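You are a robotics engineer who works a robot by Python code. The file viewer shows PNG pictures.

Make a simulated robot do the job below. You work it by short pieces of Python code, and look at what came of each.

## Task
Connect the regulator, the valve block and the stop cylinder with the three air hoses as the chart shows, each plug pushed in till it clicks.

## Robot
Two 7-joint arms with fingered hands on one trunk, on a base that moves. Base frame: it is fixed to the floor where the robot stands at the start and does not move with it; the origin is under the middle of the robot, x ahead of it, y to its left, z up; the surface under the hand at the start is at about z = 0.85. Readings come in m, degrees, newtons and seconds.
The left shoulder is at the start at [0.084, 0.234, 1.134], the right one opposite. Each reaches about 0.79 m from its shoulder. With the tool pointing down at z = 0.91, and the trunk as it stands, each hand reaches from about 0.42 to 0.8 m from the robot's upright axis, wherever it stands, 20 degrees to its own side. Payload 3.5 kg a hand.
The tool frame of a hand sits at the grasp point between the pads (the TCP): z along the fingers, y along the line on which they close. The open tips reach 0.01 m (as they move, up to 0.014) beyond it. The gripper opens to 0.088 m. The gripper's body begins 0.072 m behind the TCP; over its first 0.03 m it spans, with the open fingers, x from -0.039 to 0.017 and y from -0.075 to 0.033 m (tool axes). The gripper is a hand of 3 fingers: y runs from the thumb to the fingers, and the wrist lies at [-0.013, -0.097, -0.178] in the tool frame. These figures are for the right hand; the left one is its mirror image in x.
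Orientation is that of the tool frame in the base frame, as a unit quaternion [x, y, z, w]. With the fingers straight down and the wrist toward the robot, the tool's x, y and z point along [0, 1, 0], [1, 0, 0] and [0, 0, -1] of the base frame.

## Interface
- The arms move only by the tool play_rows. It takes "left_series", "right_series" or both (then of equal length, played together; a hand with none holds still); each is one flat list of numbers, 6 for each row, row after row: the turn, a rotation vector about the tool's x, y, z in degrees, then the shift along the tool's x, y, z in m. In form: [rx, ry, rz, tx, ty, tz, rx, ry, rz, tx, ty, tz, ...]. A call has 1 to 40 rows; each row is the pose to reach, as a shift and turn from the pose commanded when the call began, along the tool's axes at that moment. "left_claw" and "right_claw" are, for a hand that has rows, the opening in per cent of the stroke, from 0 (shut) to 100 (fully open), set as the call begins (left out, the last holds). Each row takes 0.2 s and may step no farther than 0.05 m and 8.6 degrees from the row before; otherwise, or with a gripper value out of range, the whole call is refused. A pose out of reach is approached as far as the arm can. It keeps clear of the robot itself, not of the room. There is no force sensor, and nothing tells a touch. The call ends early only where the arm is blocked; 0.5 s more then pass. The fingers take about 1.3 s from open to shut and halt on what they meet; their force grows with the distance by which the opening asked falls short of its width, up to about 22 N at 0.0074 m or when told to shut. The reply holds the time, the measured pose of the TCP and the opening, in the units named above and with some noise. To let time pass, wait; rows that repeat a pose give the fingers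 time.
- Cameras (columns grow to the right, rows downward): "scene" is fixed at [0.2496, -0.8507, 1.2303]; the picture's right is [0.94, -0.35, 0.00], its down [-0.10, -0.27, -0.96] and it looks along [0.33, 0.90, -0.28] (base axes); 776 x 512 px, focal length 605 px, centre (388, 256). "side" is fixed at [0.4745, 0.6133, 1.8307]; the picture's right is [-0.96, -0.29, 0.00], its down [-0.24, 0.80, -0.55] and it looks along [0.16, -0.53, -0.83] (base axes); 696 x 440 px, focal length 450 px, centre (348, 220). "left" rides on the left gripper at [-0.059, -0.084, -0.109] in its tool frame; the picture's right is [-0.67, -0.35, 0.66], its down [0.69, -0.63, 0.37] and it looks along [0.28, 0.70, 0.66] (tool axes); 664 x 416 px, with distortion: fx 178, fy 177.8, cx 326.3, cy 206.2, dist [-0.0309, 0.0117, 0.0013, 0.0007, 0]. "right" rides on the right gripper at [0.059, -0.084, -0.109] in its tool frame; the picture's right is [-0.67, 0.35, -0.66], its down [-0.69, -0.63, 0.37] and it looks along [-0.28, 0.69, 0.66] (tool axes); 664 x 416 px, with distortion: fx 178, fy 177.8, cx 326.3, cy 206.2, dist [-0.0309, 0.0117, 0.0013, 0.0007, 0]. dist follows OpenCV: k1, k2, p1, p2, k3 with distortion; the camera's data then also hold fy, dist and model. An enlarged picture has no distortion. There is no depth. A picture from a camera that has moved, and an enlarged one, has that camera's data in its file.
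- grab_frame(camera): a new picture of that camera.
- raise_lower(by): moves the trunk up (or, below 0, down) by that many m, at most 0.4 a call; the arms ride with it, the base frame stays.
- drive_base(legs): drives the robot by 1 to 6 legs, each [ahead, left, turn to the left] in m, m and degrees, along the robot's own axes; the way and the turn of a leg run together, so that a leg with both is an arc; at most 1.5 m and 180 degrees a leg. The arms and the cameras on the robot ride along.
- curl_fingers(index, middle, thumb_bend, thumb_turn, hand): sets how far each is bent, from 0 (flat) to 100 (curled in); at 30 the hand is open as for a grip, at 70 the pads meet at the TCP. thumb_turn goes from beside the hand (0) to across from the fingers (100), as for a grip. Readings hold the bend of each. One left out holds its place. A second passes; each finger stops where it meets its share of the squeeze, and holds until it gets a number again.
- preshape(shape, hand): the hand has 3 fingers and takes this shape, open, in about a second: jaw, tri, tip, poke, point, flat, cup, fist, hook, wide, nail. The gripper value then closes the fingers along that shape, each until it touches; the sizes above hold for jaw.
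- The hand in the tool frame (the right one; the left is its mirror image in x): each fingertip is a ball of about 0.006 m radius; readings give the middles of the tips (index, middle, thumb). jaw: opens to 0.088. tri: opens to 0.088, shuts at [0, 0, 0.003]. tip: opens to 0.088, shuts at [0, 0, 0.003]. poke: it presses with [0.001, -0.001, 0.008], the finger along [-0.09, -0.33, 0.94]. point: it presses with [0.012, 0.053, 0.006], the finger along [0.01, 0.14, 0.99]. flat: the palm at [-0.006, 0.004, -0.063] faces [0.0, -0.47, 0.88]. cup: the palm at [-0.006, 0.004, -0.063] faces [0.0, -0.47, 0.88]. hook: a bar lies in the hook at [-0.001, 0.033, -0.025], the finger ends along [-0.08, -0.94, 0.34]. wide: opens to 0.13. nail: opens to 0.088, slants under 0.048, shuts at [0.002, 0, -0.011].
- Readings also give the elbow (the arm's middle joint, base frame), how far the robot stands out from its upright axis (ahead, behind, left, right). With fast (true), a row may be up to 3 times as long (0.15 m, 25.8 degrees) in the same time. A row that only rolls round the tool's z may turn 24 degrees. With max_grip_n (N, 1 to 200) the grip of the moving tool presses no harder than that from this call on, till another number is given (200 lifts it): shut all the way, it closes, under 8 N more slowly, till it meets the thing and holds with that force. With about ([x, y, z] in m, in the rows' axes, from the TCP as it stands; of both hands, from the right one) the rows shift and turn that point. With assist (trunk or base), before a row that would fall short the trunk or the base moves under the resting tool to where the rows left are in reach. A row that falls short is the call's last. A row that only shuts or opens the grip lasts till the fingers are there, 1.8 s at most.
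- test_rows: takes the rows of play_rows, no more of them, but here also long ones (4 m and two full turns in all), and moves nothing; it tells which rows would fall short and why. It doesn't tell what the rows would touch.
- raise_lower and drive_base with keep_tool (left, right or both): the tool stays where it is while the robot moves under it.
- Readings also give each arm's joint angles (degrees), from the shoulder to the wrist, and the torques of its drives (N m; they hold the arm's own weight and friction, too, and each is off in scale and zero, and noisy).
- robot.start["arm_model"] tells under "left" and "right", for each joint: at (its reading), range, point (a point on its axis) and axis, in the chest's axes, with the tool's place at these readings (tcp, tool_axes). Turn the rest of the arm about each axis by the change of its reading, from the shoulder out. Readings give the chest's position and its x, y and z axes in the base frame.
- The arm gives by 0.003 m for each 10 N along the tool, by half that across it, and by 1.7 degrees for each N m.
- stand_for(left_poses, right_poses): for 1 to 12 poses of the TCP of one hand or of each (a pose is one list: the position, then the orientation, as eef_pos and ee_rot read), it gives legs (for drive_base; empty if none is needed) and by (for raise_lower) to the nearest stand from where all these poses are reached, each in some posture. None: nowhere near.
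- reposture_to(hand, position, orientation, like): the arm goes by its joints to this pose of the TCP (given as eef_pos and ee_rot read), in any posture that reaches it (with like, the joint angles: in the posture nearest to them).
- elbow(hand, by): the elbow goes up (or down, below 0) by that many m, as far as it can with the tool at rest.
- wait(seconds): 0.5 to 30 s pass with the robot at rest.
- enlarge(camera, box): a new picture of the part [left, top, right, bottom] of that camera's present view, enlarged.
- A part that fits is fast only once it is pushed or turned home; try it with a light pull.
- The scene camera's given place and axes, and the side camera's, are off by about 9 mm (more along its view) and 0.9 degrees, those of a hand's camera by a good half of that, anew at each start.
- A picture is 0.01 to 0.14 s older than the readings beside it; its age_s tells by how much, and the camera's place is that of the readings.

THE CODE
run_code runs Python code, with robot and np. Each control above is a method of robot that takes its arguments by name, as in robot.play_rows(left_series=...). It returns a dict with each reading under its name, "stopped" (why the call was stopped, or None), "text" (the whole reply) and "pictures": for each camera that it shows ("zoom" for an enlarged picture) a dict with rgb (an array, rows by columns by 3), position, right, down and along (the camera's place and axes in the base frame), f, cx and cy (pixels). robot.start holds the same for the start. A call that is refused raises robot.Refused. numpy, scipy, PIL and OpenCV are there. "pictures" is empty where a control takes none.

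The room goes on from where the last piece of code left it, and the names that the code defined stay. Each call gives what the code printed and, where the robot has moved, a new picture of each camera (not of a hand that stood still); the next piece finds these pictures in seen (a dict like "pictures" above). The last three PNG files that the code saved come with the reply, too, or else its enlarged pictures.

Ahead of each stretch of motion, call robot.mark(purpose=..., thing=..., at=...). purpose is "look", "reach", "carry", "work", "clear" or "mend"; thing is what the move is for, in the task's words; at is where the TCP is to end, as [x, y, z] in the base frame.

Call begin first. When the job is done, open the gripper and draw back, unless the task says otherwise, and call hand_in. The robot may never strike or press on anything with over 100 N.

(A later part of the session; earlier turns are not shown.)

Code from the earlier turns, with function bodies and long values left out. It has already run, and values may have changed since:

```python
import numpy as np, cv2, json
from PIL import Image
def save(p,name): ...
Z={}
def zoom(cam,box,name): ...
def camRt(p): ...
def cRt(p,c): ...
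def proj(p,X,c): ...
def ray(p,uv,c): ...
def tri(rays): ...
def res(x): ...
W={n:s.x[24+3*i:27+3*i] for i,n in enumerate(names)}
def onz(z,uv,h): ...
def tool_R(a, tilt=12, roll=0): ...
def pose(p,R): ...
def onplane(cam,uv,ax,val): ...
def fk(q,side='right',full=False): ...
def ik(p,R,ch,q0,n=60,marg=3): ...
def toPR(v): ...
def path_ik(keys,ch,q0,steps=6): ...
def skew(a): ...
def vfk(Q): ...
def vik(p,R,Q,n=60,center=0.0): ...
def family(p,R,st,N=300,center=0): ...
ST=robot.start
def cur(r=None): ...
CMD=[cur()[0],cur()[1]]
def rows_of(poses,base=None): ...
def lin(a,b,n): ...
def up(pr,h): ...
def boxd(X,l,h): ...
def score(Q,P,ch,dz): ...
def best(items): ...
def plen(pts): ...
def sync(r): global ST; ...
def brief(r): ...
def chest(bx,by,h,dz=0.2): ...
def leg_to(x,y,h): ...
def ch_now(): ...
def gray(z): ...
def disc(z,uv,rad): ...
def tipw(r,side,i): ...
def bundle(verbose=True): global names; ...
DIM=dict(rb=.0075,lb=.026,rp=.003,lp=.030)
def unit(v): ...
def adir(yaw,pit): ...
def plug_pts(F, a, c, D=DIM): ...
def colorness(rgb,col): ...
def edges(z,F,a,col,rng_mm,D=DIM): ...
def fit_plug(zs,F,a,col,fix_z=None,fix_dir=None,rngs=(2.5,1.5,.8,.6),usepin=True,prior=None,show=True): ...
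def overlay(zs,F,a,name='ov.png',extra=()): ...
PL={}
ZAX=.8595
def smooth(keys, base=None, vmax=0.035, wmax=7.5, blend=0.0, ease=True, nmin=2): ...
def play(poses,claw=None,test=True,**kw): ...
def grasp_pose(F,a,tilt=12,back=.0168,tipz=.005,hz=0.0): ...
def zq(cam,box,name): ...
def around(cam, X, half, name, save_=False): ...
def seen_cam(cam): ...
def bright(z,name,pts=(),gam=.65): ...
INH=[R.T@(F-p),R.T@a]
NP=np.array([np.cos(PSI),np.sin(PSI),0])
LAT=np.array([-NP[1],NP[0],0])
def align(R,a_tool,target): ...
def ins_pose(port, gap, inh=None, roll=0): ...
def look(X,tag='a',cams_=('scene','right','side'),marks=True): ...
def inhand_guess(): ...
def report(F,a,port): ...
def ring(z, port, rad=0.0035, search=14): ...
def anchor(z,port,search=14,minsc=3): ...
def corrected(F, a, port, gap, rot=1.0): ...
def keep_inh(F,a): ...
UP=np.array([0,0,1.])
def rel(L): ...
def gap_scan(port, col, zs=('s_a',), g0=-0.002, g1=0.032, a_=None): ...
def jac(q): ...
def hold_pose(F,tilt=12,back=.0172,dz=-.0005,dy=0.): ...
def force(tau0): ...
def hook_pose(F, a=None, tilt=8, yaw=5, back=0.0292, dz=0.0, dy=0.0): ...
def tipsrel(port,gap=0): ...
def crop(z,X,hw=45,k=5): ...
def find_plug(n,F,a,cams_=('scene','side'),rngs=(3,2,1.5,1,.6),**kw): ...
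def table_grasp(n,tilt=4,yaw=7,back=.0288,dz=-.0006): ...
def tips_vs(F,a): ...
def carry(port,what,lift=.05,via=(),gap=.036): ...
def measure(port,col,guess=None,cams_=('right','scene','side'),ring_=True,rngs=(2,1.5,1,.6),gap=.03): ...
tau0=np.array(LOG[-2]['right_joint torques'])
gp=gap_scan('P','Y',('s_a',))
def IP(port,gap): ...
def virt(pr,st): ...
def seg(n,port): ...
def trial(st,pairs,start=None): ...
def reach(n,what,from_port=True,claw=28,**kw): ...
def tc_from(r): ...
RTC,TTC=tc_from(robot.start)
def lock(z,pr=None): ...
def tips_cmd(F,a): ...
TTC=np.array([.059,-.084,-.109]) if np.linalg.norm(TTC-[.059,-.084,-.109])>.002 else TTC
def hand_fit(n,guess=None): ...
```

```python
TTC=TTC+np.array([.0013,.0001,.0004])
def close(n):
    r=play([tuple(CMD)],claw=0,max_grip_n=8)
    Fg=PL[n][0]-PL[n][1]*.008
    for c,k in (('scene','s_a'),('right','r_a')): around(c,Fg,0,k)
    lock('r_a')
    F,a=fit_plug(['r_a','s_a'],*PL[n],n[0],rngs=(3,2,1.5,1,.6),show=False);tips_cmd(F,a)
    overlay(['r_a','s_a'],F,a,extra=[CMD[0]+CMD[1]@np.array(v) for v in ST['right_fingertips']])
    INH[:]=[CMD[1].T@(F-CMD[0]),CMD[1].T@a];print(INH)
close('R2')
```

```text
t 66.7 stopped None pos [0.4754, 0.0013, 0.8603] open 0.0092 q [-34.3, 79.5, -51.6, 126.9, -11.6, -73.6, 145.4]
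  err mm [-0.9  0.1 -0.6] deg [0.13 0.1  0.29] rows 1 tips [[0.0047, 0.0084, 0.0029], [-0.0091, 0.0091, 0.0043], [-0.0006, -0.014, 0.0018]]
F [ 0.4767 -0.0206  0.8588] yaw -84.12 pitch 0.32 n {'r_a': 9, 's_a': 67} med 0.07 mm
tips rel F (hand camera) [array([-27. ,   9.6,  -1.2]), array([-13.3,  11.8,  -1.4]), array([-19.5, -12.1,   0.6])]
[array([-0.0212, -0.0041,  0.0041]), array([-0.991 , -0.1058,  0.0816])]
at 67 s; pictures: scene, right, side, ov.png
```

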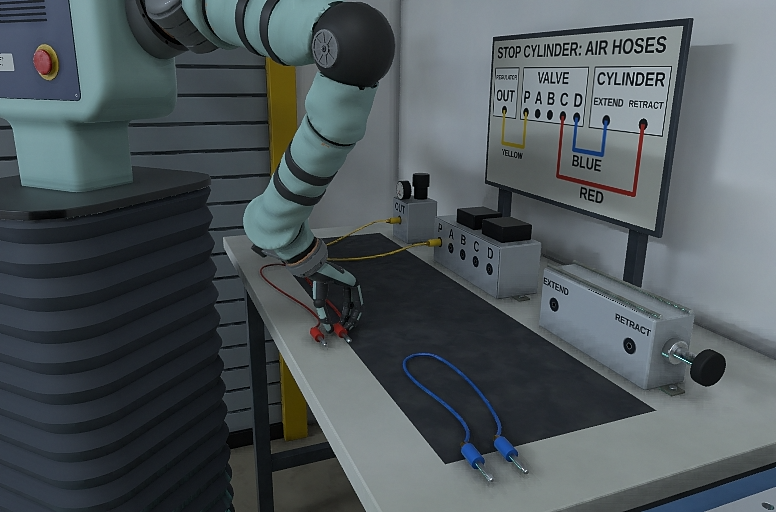

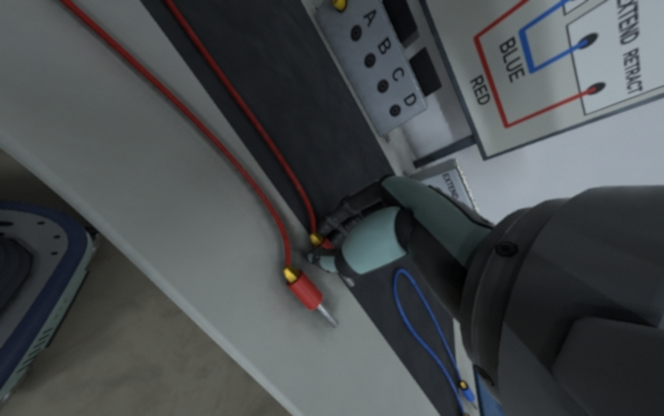

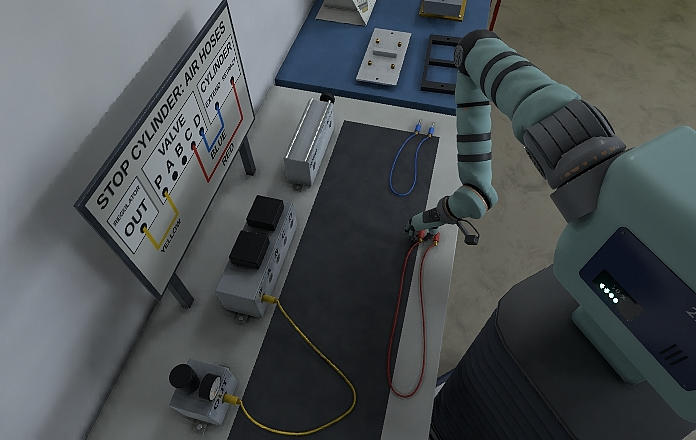

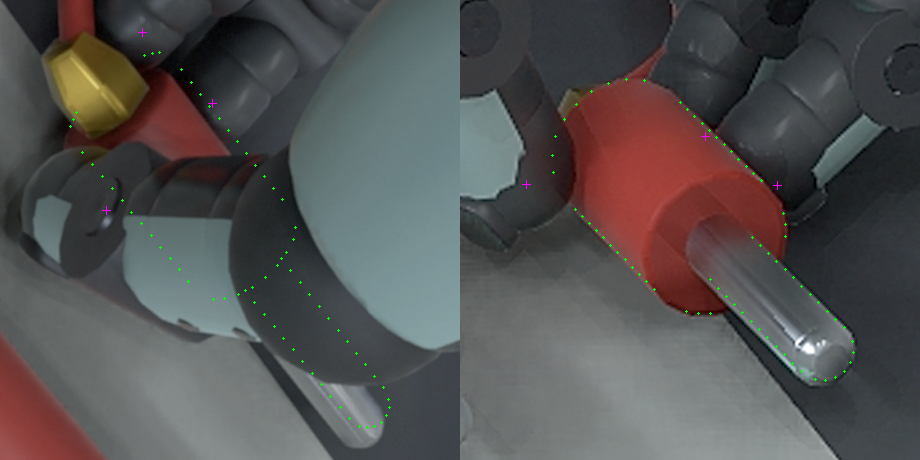

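```python
INH[0]=np.array([-.0225,-.0032,.0058]);INH[1]=unit([-.993,-.098,.065])
r=carry('C','red hose plug to valve port C',gap=.035)
F,a=measure('C','R',rngs=(3,2.5,2,1.5,1,.6))
```

```text
t 70.4 stopped None pos [0.7233, 0.1243, 0.9064] open 0.0083 q [-2.7, 72.9, -23.0, 77.3, -73.9, 54.4, 78.1]
  err mm [ 1.5 -0.6  0.3] deg [ 0.02  0.08 -0.23] rows 16 tips [[0.0034, 0.0077, 0.0036], [-0.009, 0.0087, 0.0035], [-0.0006, -0.0117, 0.0025]]
r_a ring score 11.9 shift 0.2 23.6
s_a ring score 12.9 shift -0.0 0.6
d_a ring score 7.6 shift -0.0 2.2
F [0.7456 0.1248 0.9039] yaw -1.27 pitch 0.68 n {'r_a': 33, 's_a': 49, 'd_a': 37} med 0.17 mm
tip rel port mm: along -4.39 lat -2.10 up 2.45 | front gap 34.32 | yaw err -3.69 pitch 0.68 | in hand [-21.9  -2.5   3.9] [-0.986 -0.158  0.051]
at 70 s; pictures: scene, right, side, ov.png
```

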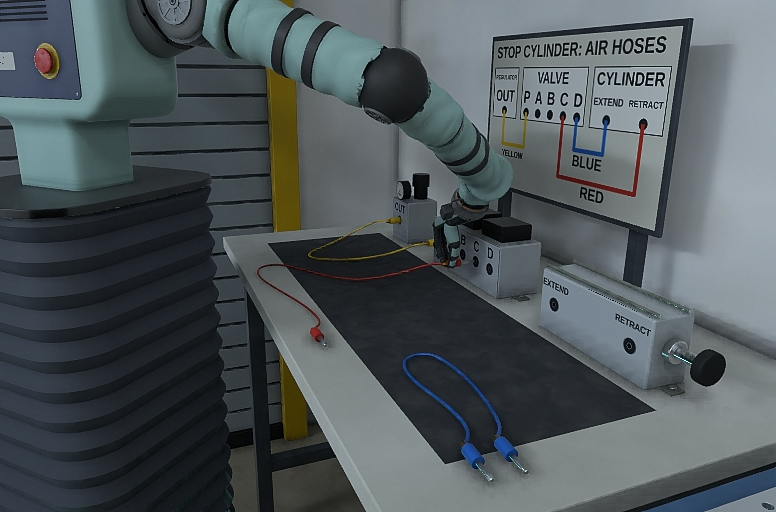

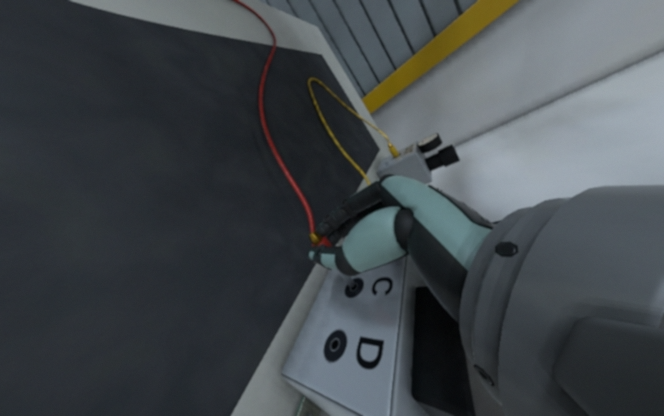

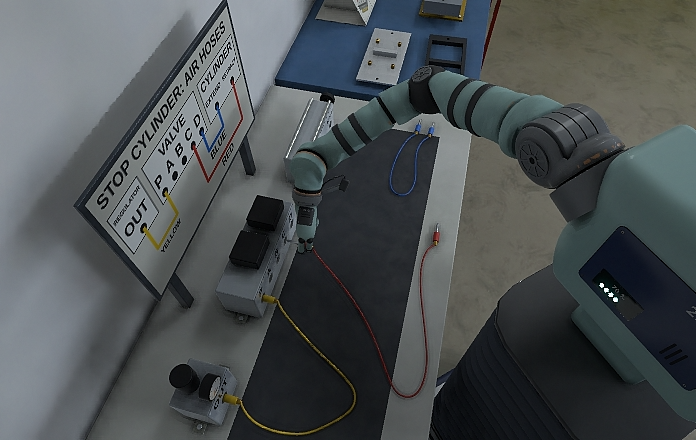

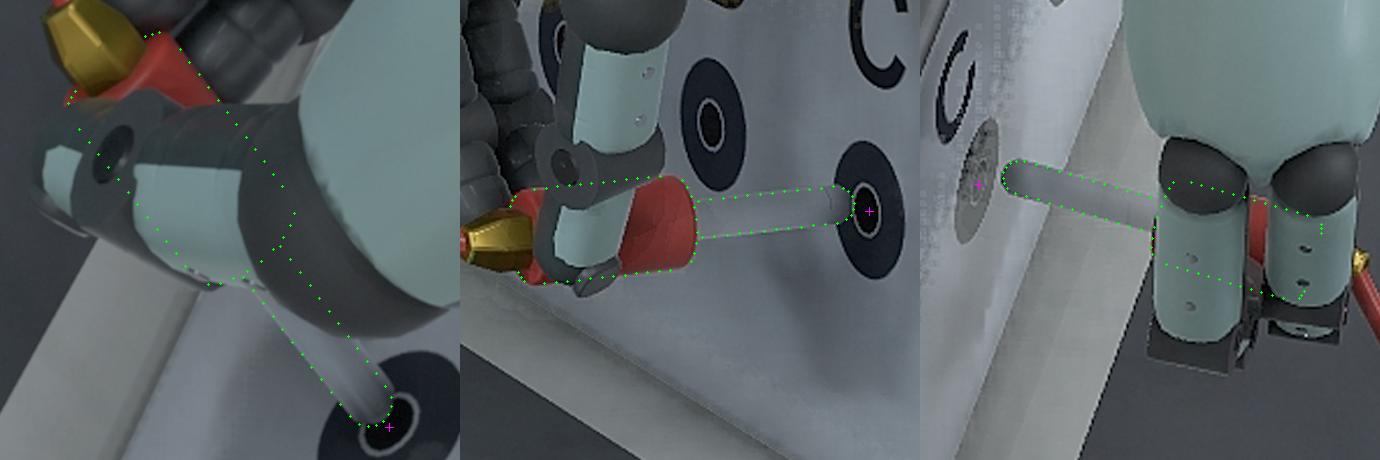

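```python
def close_in(port,col,what,F,a,rot=.8):
    t=corrected(F,a,port,.0312,rot=rot)
    robot.mark(purpose='work',thing=what,at=[float(v) for v in t[0]+NP*.031])
    play(smooth([t],vmax=.004,wmax=3,ease=False))
    return measure(port,col,guess=(W[port]-NP*.0312,NP),rngs=(2.5,2,1.5,1,.6))
F,a=close_in('C','R','push red plug into C till it clicks',F,a)
```

```text
t 71.7 stopped None pos [0.7251, 0.1246, 0.9041] open 0.0083 q [-0.5, 72.2, -24.2, 74.4, -74.0, 58.4, 73.0]
  err mm [ 0.1  0.2 -0.1] deg [ 0.04 -0.13 -0.19] rows 2 tips [[0.0034, 0.0077, 0.0036], [-0.009, 0.0087, 0.0035], [-0.0006, -0.0117, 0.0025]]
r_a ring score 13.5 shift 2.2 12.8
s_a ring score 13.5 shift -0.0 0.6
d_a ring score 8.0 shift -0.0 -0.2
F [0.7485 0.1258 0.901 ] yaw 2.47 pitch -0.08 n {'r_a': 32, 's_a': 53, 'd_a': 40} med 0.11 mm
tip rel port mm: along -1.37 lat 0.70 up -0.88 | front gap 31.37 | yaw err 0.05 pitch -0.08 | in hand [-23.   -3.2   4.5] [-0.988 -0.145  0.059]
at 72 s; pictures: scene, right, side, ov.png
```

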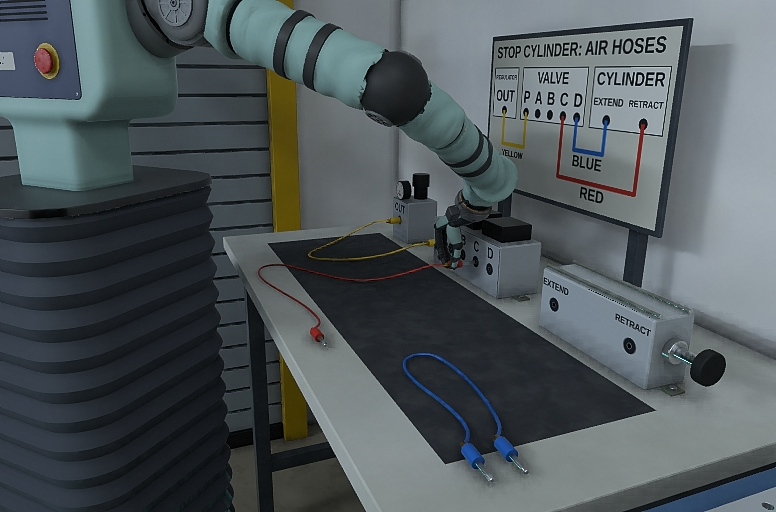

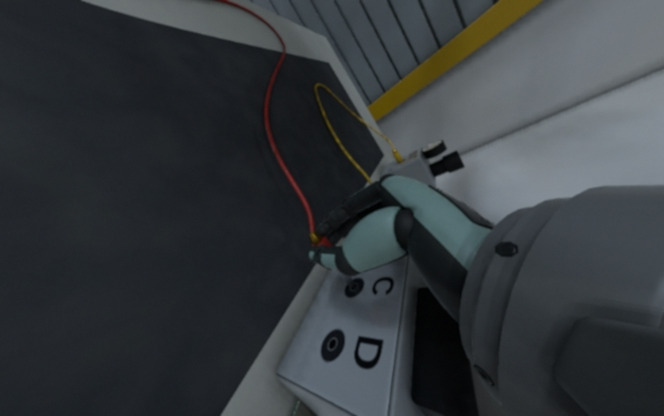

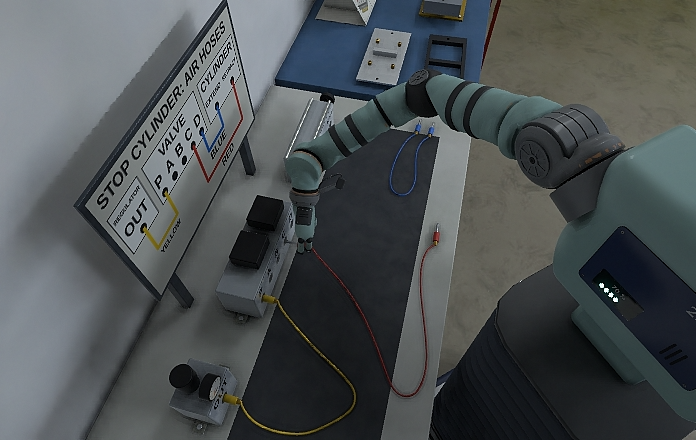

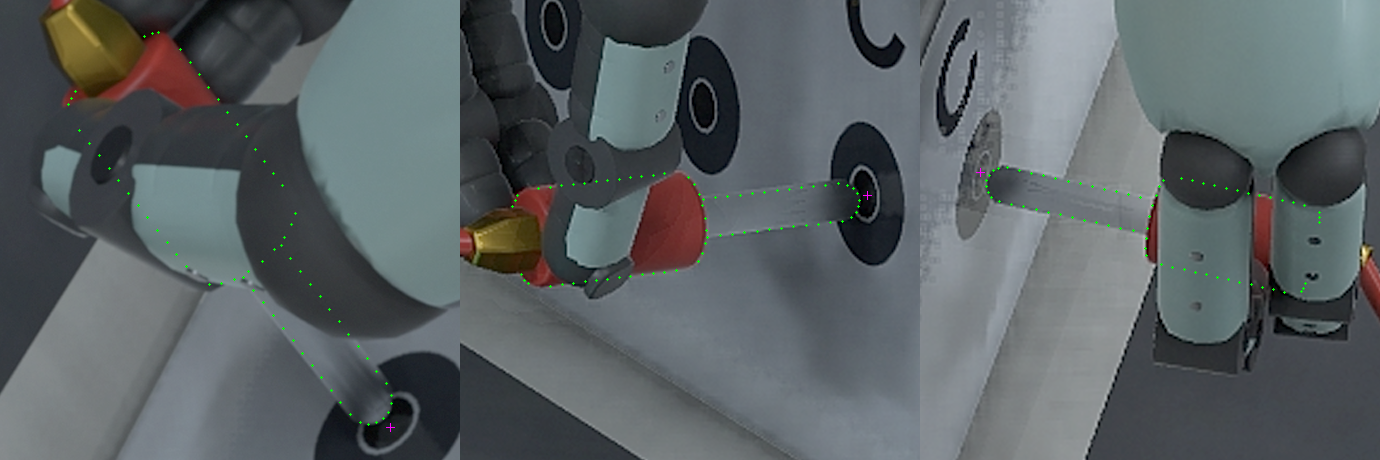

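```python
def start_in(port,col,F,a):
    global tau0,gp
    tau0=np.array(ST['right_joint torques'])
    T=F+a*(DIM['lp']-.002)-W[port];G_=F-a*.02-W[port]
    y0,z0,y1,z1=-T@LAT*1e3,-T[2]*1e3,-G_@LAT*1e3,-G_[2]*1e3;g0=(W[port]-F)@NP*1e3
    y1=y0+np.clip(y1-y0,-1,1);z1=z0+np.clip(z1-z0,-1,1)
    L=[(g0-30.7,y0,z0),(g0-27,y0,z0),(g0-22,(2*y0+y1)/3,(2*z0+z1)/3),(g0-17,y1,z1)]
    play(rel(L));force(tau0)
    look(W[port]-NP*.03,cams_=('scene','right'));gp=gap_scan(port,col,('s_a',));tipsrel(port,gp)
start_in('C','R',F,a)
```

```text
t 73.0 stopped None pos [0.737, 0.124, 0.905] open 0.0085 q [2.8, 71.2, -25.5, 70.0, -74.4, 61.3, 70.6]
  err mm [-2.4 -0.4 -0. ] deg [ 0.27 -0.11 -0.07] rows 4 tips [[0.0034, 0.0077, 0.0036], [-0.009, 0.0087, 0.0035], [-0.0006, -0.0117, 0.0025]]
force N along 2.2 lat -0.3 up 0.0 [ 1.3   1.    0.29 -0.44 -0.15 -0.41 -0.04]
s_a gap 19.5 mm score 24.8
tips rel F [array([-27.7,   6.5,  -0.5]), array([-15.6,   9.3,   0.3]), array([-21. , -12.1,   0.6])]
at 73 s; pictures: scene, right, side, s_a.png, r_a.png
```

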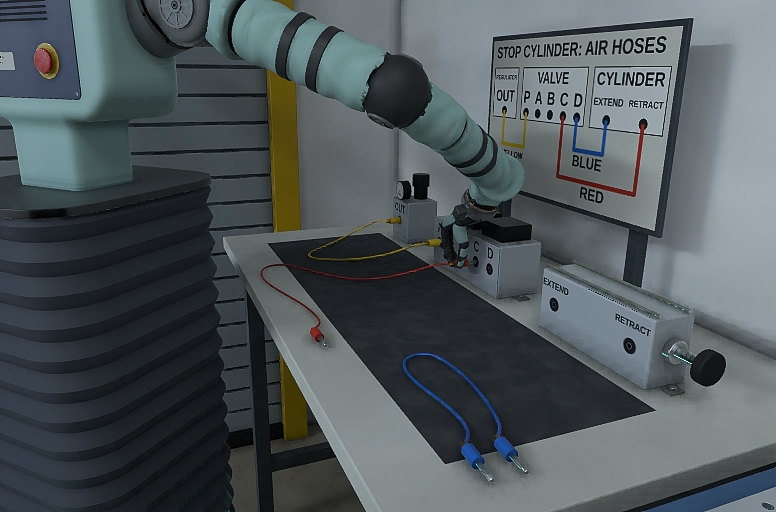

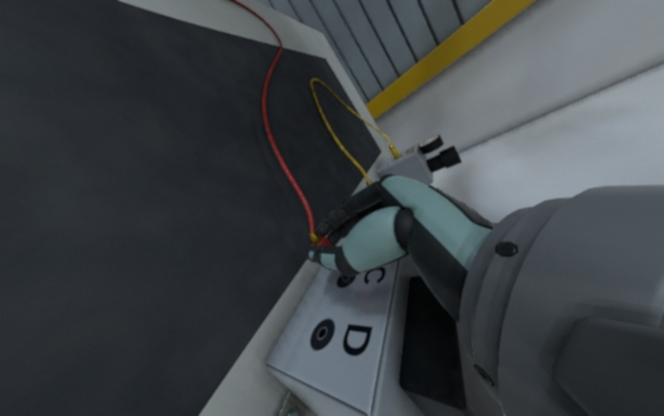

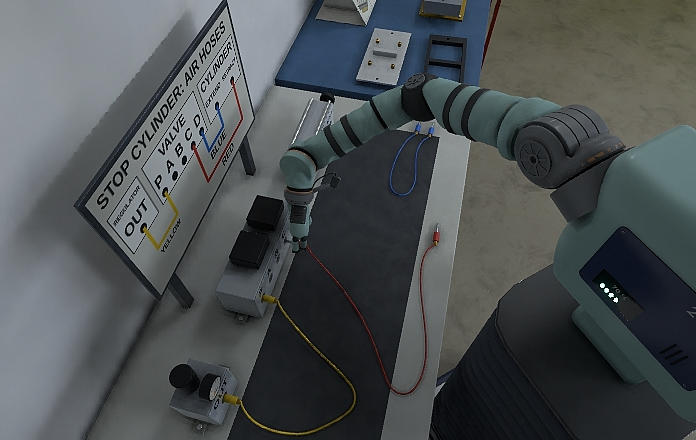

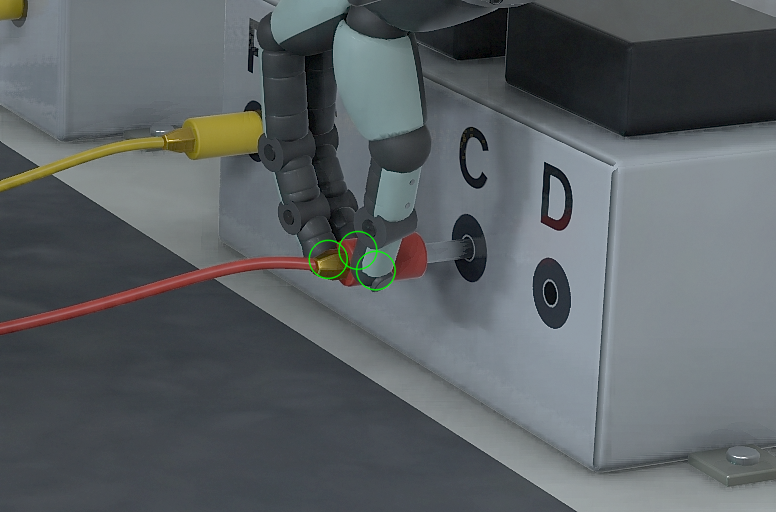

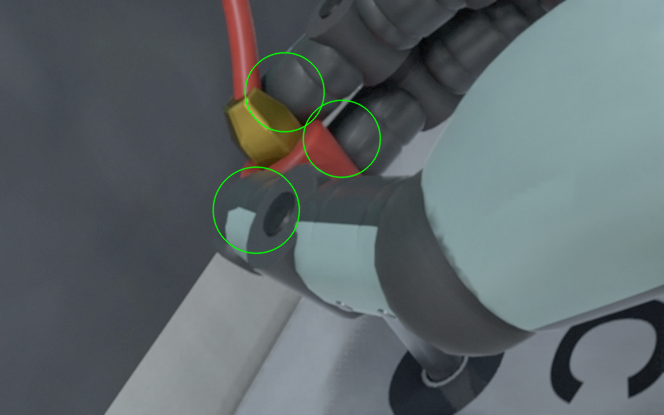

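```python
def push_home(port,col,total=31):
    global gp
    xs=np.array([.03,.12,.28,.46,.64,.8,.93,1])*total
    play(rel([(x,0,0) for x in xs]),claw=0,max_grip_n=200);force(tau0)
    look(W[port]-NP*.03,cams_=('scene','right'));gp=gap_scan(port,col,('s_a',));tipsrel(port,gp)
push_home('C','R')
```

```text
t 74.8 stopped None pos [0.7655, 0.1259, 0.9118] open 0.0033 q [10.7, 69.0, -28.6, 59.5, -75.7, 68.0, 65.2]
  err mm [-4.8  0.2  6.8] deg [ 0.27 -0.11 -0.07] rows 8 tips [[0.0063, 0.0065, 0.003], [-0.0097, 0.0038, 0.0028], [0.0065, -0.0065, 0.0023]]
force N along 9.6 lat 1.5 up -11.5 [ 1.76 -1.41 -1.17 -2.08 -1.09 -2.04 -0.46]
s_a gap 12.5 mm score 13.7
tips rel F [array([-8.9,  5.6,  6.7]), array([7.3, 5.3, 7.8]), array([-7.2, -7.3,  7.2])]
at 75 s; pictures: scene, right, left, side, s_a.png, r_a.png
```

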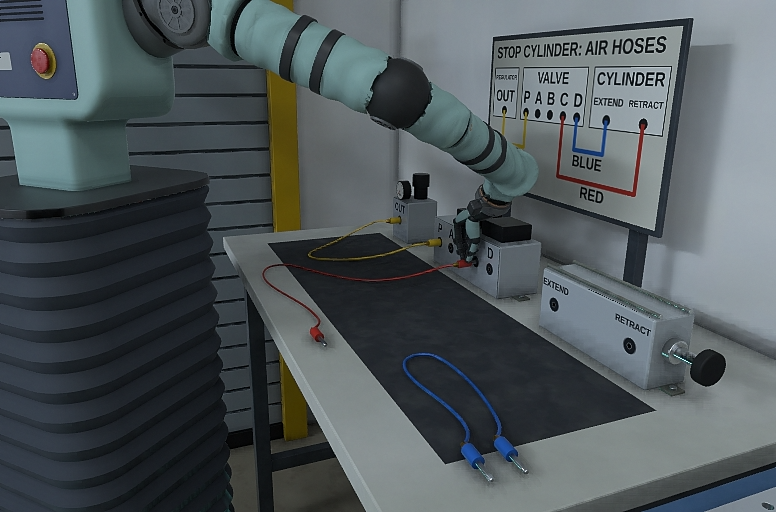

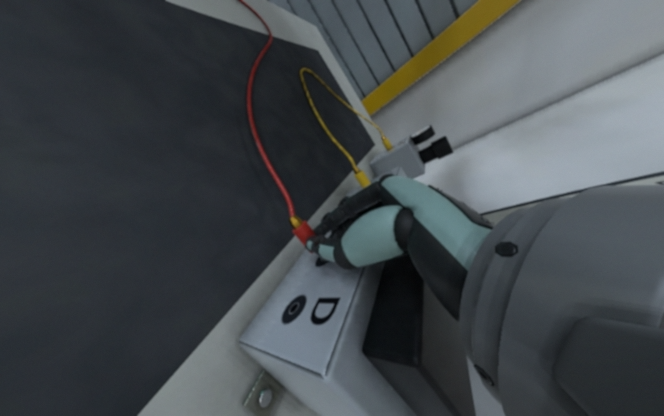

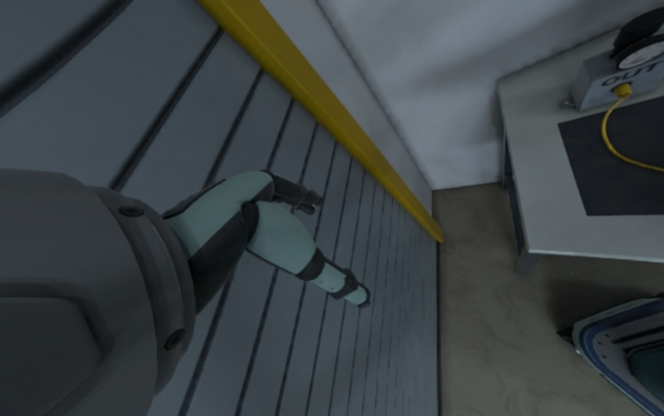

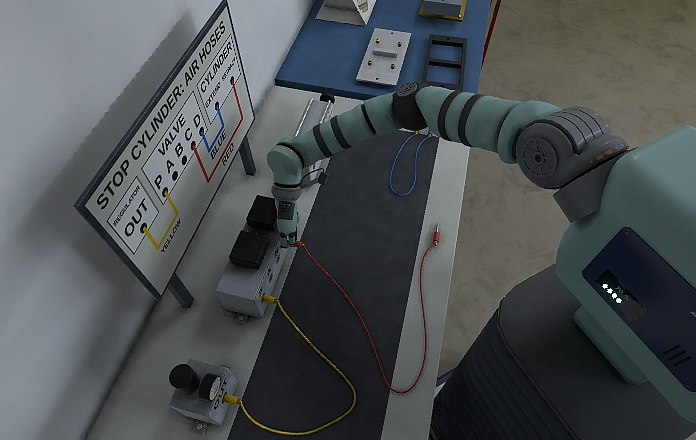

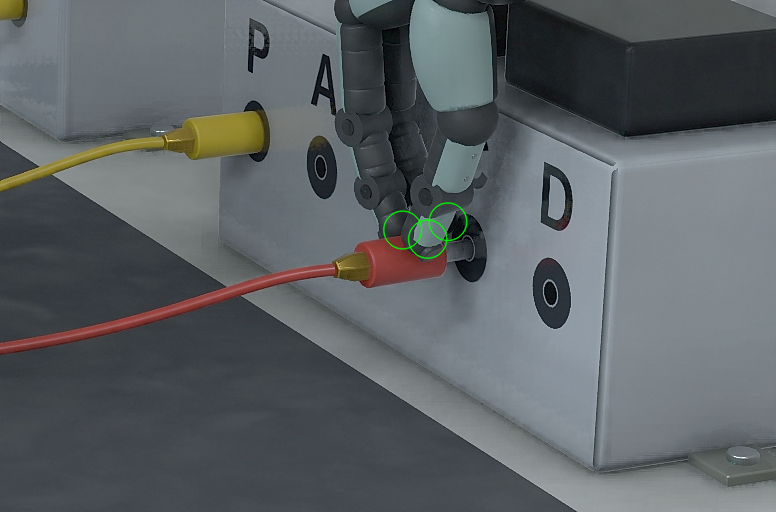

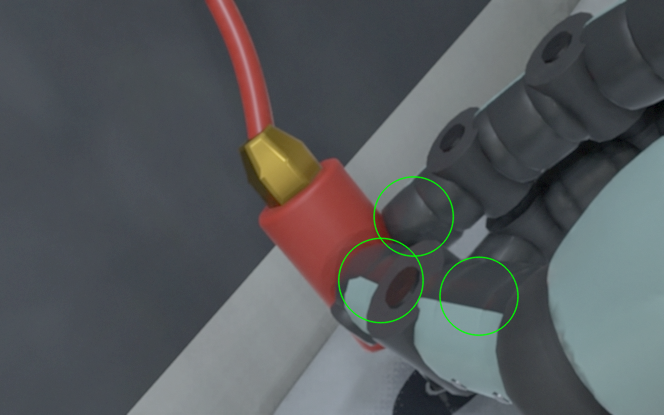

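```python
t,tp=hook_pose(W['C']-NP*.0125,NP,tilt=8,yaw=7,back=.0305,dz=-.0012);print(tp)
robot.mark(purpose='mend',thing='red plug in C, grip behind its shoulder',at=[float(v) for v in t[0]])
r=play(rel([(-7,0,7)]))
r=play([tuple(CMD)],claw=28)
r=play(smooth([(t[0]+UP*.003+NP*.004,t[1]),t],vmax=.012,wmax=3,ease=False))
look(W['C']-NP*.035);gp=gap_scan('C','R',('s_a',));tipsrel('C',gp)
```

```text
[array([-30.5,   7.7,  -4. ]), array([-16.8,  11.4,  -1. ]), array([-22.1, -11.4,  -1.4])]
t 75.5 stopped None pos [0.7644, 0.1251, 0.9119] open 0.0016 q [8.9, 70.3, -27.8, 62.7, -75.3, 66.4, 67.2]
  err mm [ 1.  -0.3 -0.1] deg [-0.08 -0.03 -0.19] rows 1 tips [[0.0052, 0.0058, 0.0037], [-0.0092, 0.003, 0.0029], [0.0023, -0.0063, 0.0026]]
t 76.9 stopped None pos [0.7634, 0.1257, 0.9116] open 0.0237 q [8.8, 70.1, -27.7, 62.6, -75.3, 66.4, 66.9]
  err mm [ 0.   0.3 -0.4] deg [ 0.03 -0.02 -0.19] rows 1 tips [[0.0051, 0.0185, 0.0027], [-0.0101, 0.0192, 0.0032], [-0.0001, -0.0187, 0.0029]]
t 77.9 stopped None pos [0.7428, 0.1261, 0.902] open 0.0237 q [-0.7, 71.6, -22.6, 74.9, -76.7, 53.9, 75.5]
  err mm [ 0.3  0.8 -0.7] deg [ 0.09 -0.14  0.13] rows 3 tips [[0.0051, 0.0185, 0.0027], [-0.009, 0.018, 0.003], [-0.0001, -0.0187, 0.0029]]
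s_a gap 12.6 mm score 24.5
tips rel F [array([-31.3,  18.9,  -3.5]), array([-17.4,  20.2,  -1.8]), array([-21.6, -17.3,  -2.4])]
at 78 s; pictures: scene, right, left, side, s_a.png, r_a.png, d_a.png
```

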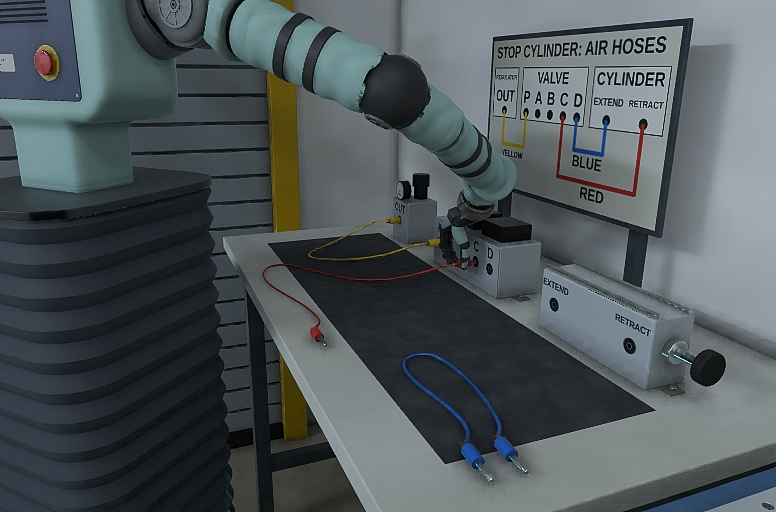

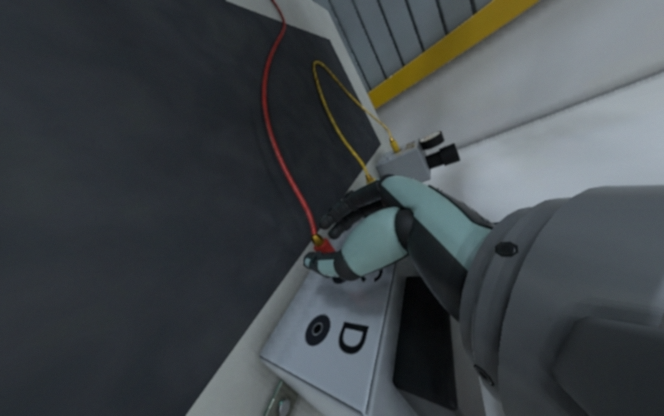

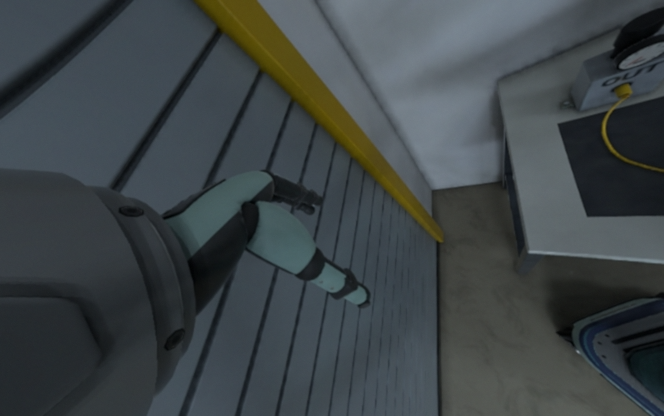

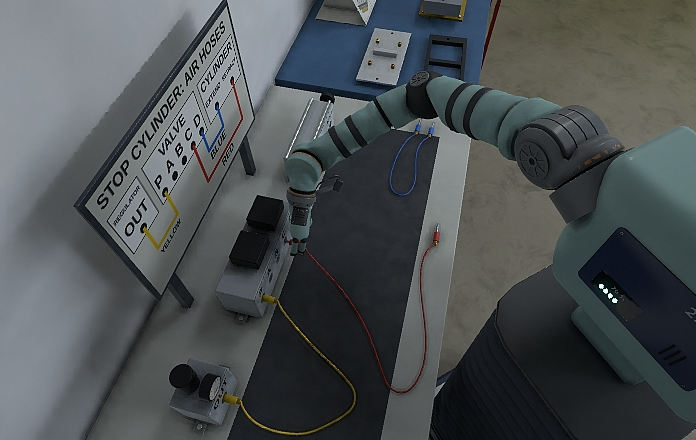

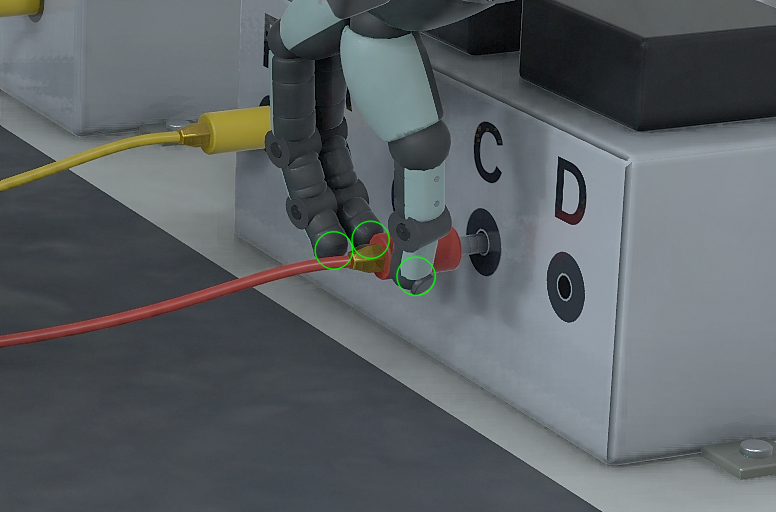

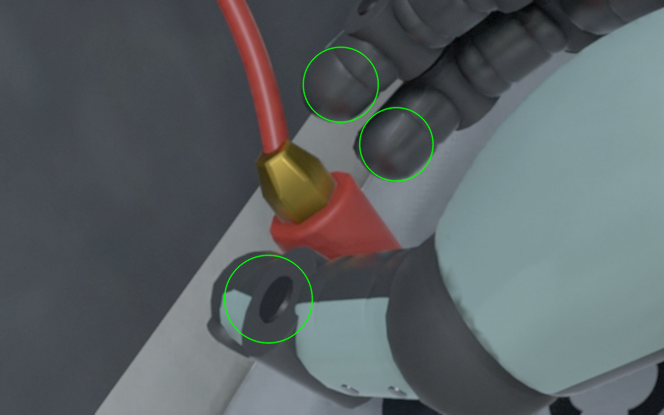

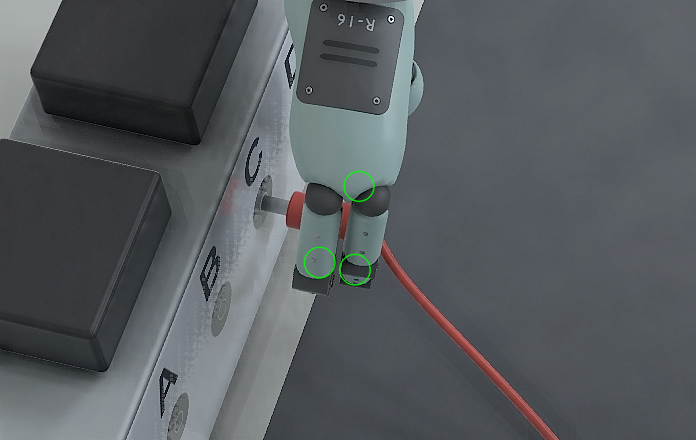

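```python
robot.mark(purpose='work',thing='push red plug into C till it clicks',at=[float(v) for v in CMD[0]+NP*.013])
r=play([tuple(CMD)],claw=0);tau0=np.array(r['right_joint torques']);tipsrel('C',gp)
r=play(rel([(3,0,-.3),(7,0,-.7),(11,0,-1),(15,0,-1)]));force(tau0)
look(W['C']-NP*.03,cams_=('scene','right'));gp=gap_scan('C','R',('s_a',));tipsrel('C',gp)
```

```text
t 79.3 stopped None pos [0.7425, 0.1256, 0.9021] open 0.0055 q [-0.7, 71.6, -22.6, 74.8, -76.6, 54.0, 75.4]
  err mm [ 0.   0.3 -0.6] deg [ 0.08 -0.03  0.13] rows 1 tips [[0.0036, 0.0079, 0.0029], [-0.0097, 0.008, 0.0028], [0.0011, -0.011, 0.0031]]
tips rel F [array([-28.9,   8.1,  -3.2]), array([-15.8,   9.9,  -1.3]), array([-24.1, -10.3,  -2.8])]
t 80.4 stopped None pos [0.7478, 0.1255, 0.9024] open 0.0053 q [2.3, 70.4, -23.9, 70.6, -76.7, 57.0, 72.6]
  err mm [-9.7 -0.4  0.7] deg [0.06 0.2  0.24] rows 4 tips [[0.0036, 0.0079, 0.0029], [-0.0097, 0.008, 0.0028], [0.0048, -0.0097, 0.0027]]
force N along 17.7 lat 1.6 up -2.0 [ 6.03  3.94  4.54 -3.32 -0.67 -3.32 -0.5 ]
s_a gap 10.8 mm score 25.0
tips rel F [array([-25.4,   7.8,  -2.9]), array([-12.4,   9.5,  -1. ]), array([-24.4,  -9.8,  -2.6])]
at 80 s; pictures: scene, right, left, side, s_a.png, r_a.png
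```

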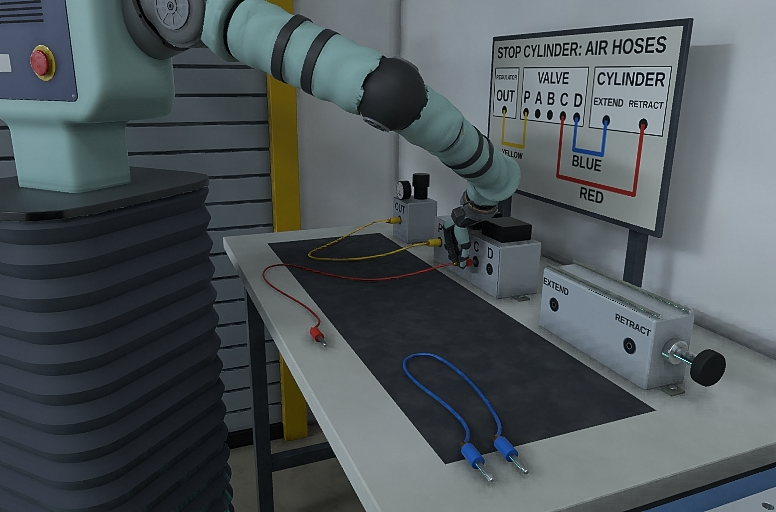

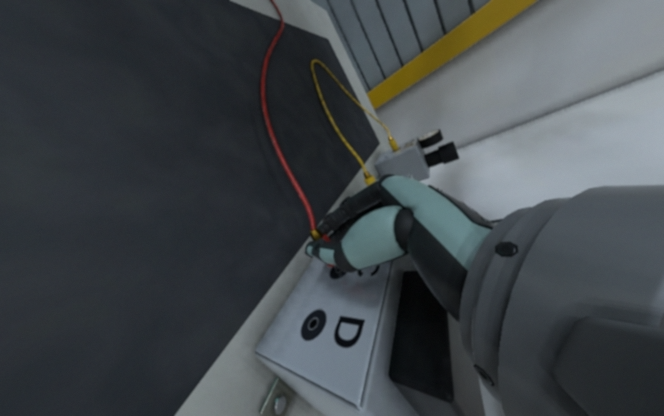

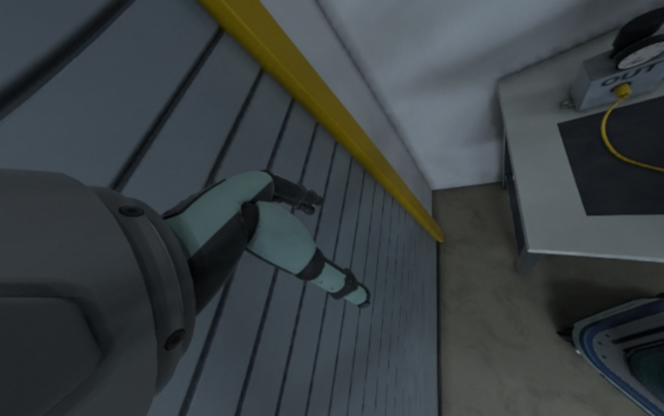

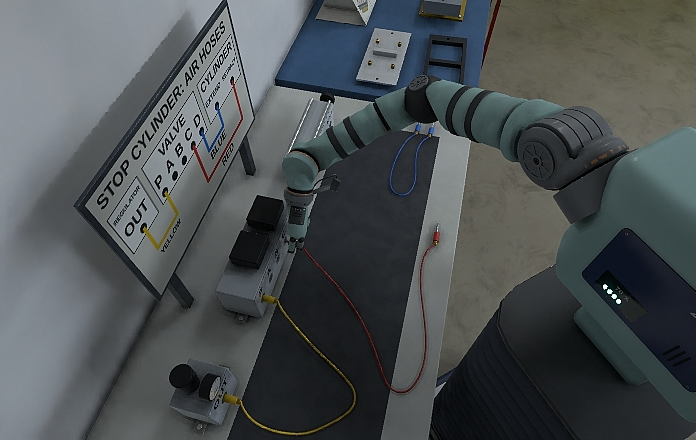

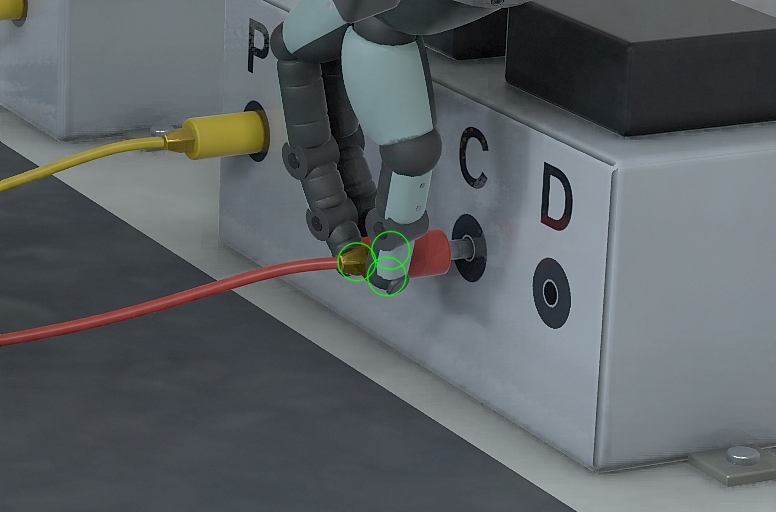

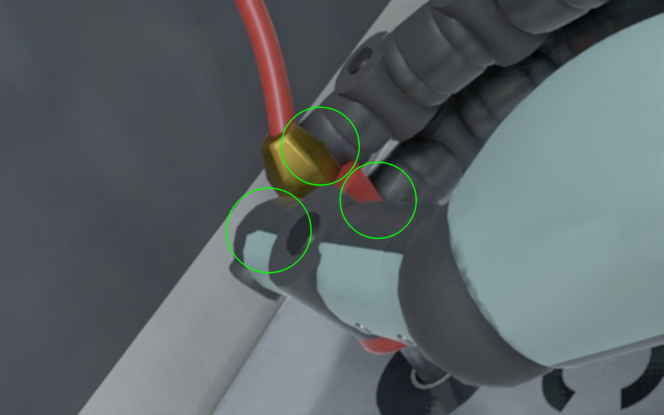

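```python
r=play(rel([(3,0,0),(7,0,0),(11,0,0),(14,0,-.2),(15.5,0,-.3)]));force(tau0)
look(W['C']-NP*.03,cams_=('scene','right'));gp=gap_scan('C','R',('s_a',));tipsrel('C',gp)
```

```text
t 81.7 stopped None pos [0.7603, 0.1257, 0.904] open 0.0049 q [5.8, 69.2, -25.3, 65.8, -77.1, 60.2, 69.6]
  err mm [-12.7  -0.9   2.6] deg [0.13 0.44 0.59] rows 5 tips [[0.0041, 0.0063, 0.0027], [-0.0101, 0.0102, 0.0026], [0.0048, -0.0097, 0.0027]]
force N along 28.6 lat 3.4 up -1.2 [10.26  7.46  7.53 -3.92 -0.64 -5.31 -0.78]
s_a gap 0.9 mm score 22.4
tips rel F [array([-23.2,   5.8,  -1.1]), array([-9.7, 11.5,  0.8]), array([-21.8, -10.2,  -1. ])]
at 82 s; pictures: scene, right, side, s_a.png, r_a.png
```

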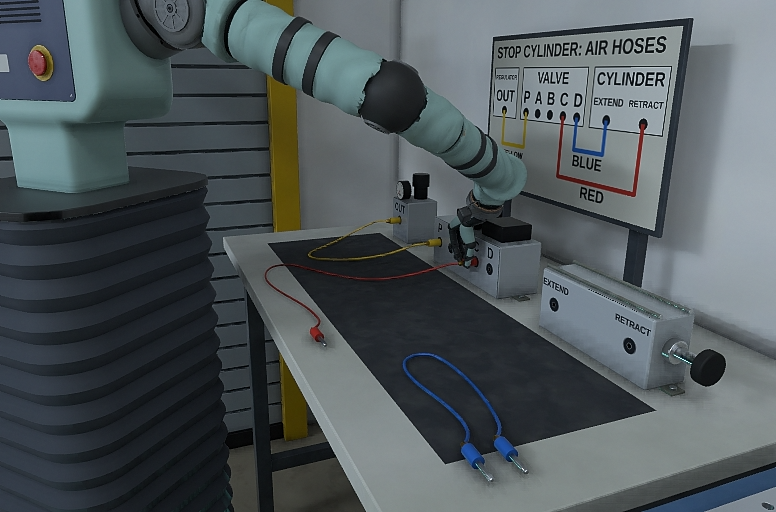

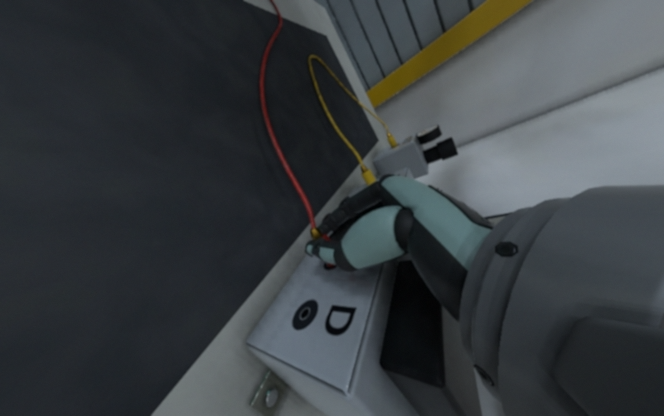

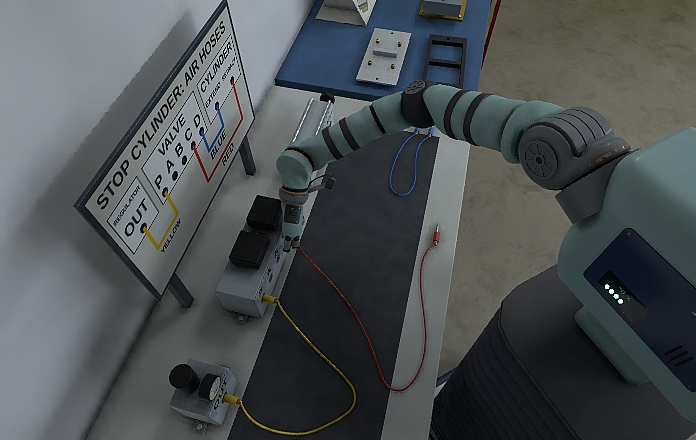

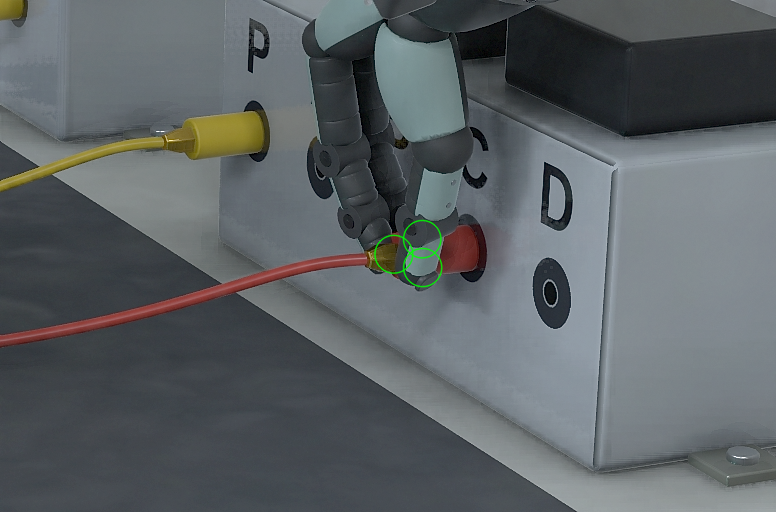

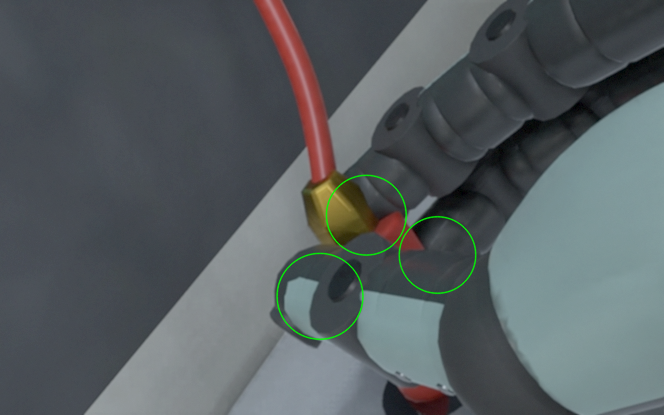

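```python
r=play(rel([(1.5,-.4,-.1),(2.5,-.7,-.2)]));force(tau0)
around('scene',W['C']-NP*.03,0,'s_a');gp=gap_scan('C','R',('s_a',));Z['s_20']=Z['s_a']
def pull(port,col,what,extra=4.5):
    back=(CMD[0]-cur(ST)[0])@NP*1e3+extra
    robot.mark(purpose='work',thing=what,at=[float(v) for v in CMD[0]-NP*back*1e-3])
    play(rel([(-back*.4,0,.3),(-back*.8,0,.8),(-back,0,1)]));force(tau0)
    around('scene',W[port]-NP*.03,0,'s_a');return gap_scan(port,col,('s_a',))
gp=pull('C','R','light pull on red plug in C')
Image.fromarray(np.hstack([crop(z,W['C']) for z in ('s_20','s_a')])).save('cmp.png')
```

```text
t 82.1 stopped None pos [0.7607, 0.1253, 0.9042] open 0.0048 q [6.2, 69.1, -25.5, 65.0, -77.1, 60.7, 69.1]
  err mm [-14.8  -0.7   3. ] deg [-0.    0.66  0.58] rows 2 tips [[0.0041, 0.0063, 0.0027], [-0.0101, 0.0102, 0.0026], [0.0052, -0.0089, 0.0034]]
force N along 34.0 lat 2.6 up -1.9 [11.49  8.91  8.58 -5.41 -0.94 -6.32 -0.94]
s_a gap 0.9 mm score 22.3
t 83.1 stopped None pos [0.7565, 0.1236, 0.9032] open 0.0046 q [2.6, 70.7, -24.0, 70.3, -76.6, 56.7, 72.7]
  err mm [ 0.3 -1.6  1. ] deg [-0.03  0.08  0.01] rows 3 tips [[0.0044, 0.0071, 0.0024], [-0.0107, 0.0099, 0.0032], [0.0035, -0.0097, 0.0035]]
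force N along -2.3 lat 2.4 up -1.8 [-0.43 -1.89 -0.98  1.02  0.33  0.43  0.16]
s_a gap 0.8 mm score 22.8
at 83 s; pictures: scene, left, side, cmp.png
```

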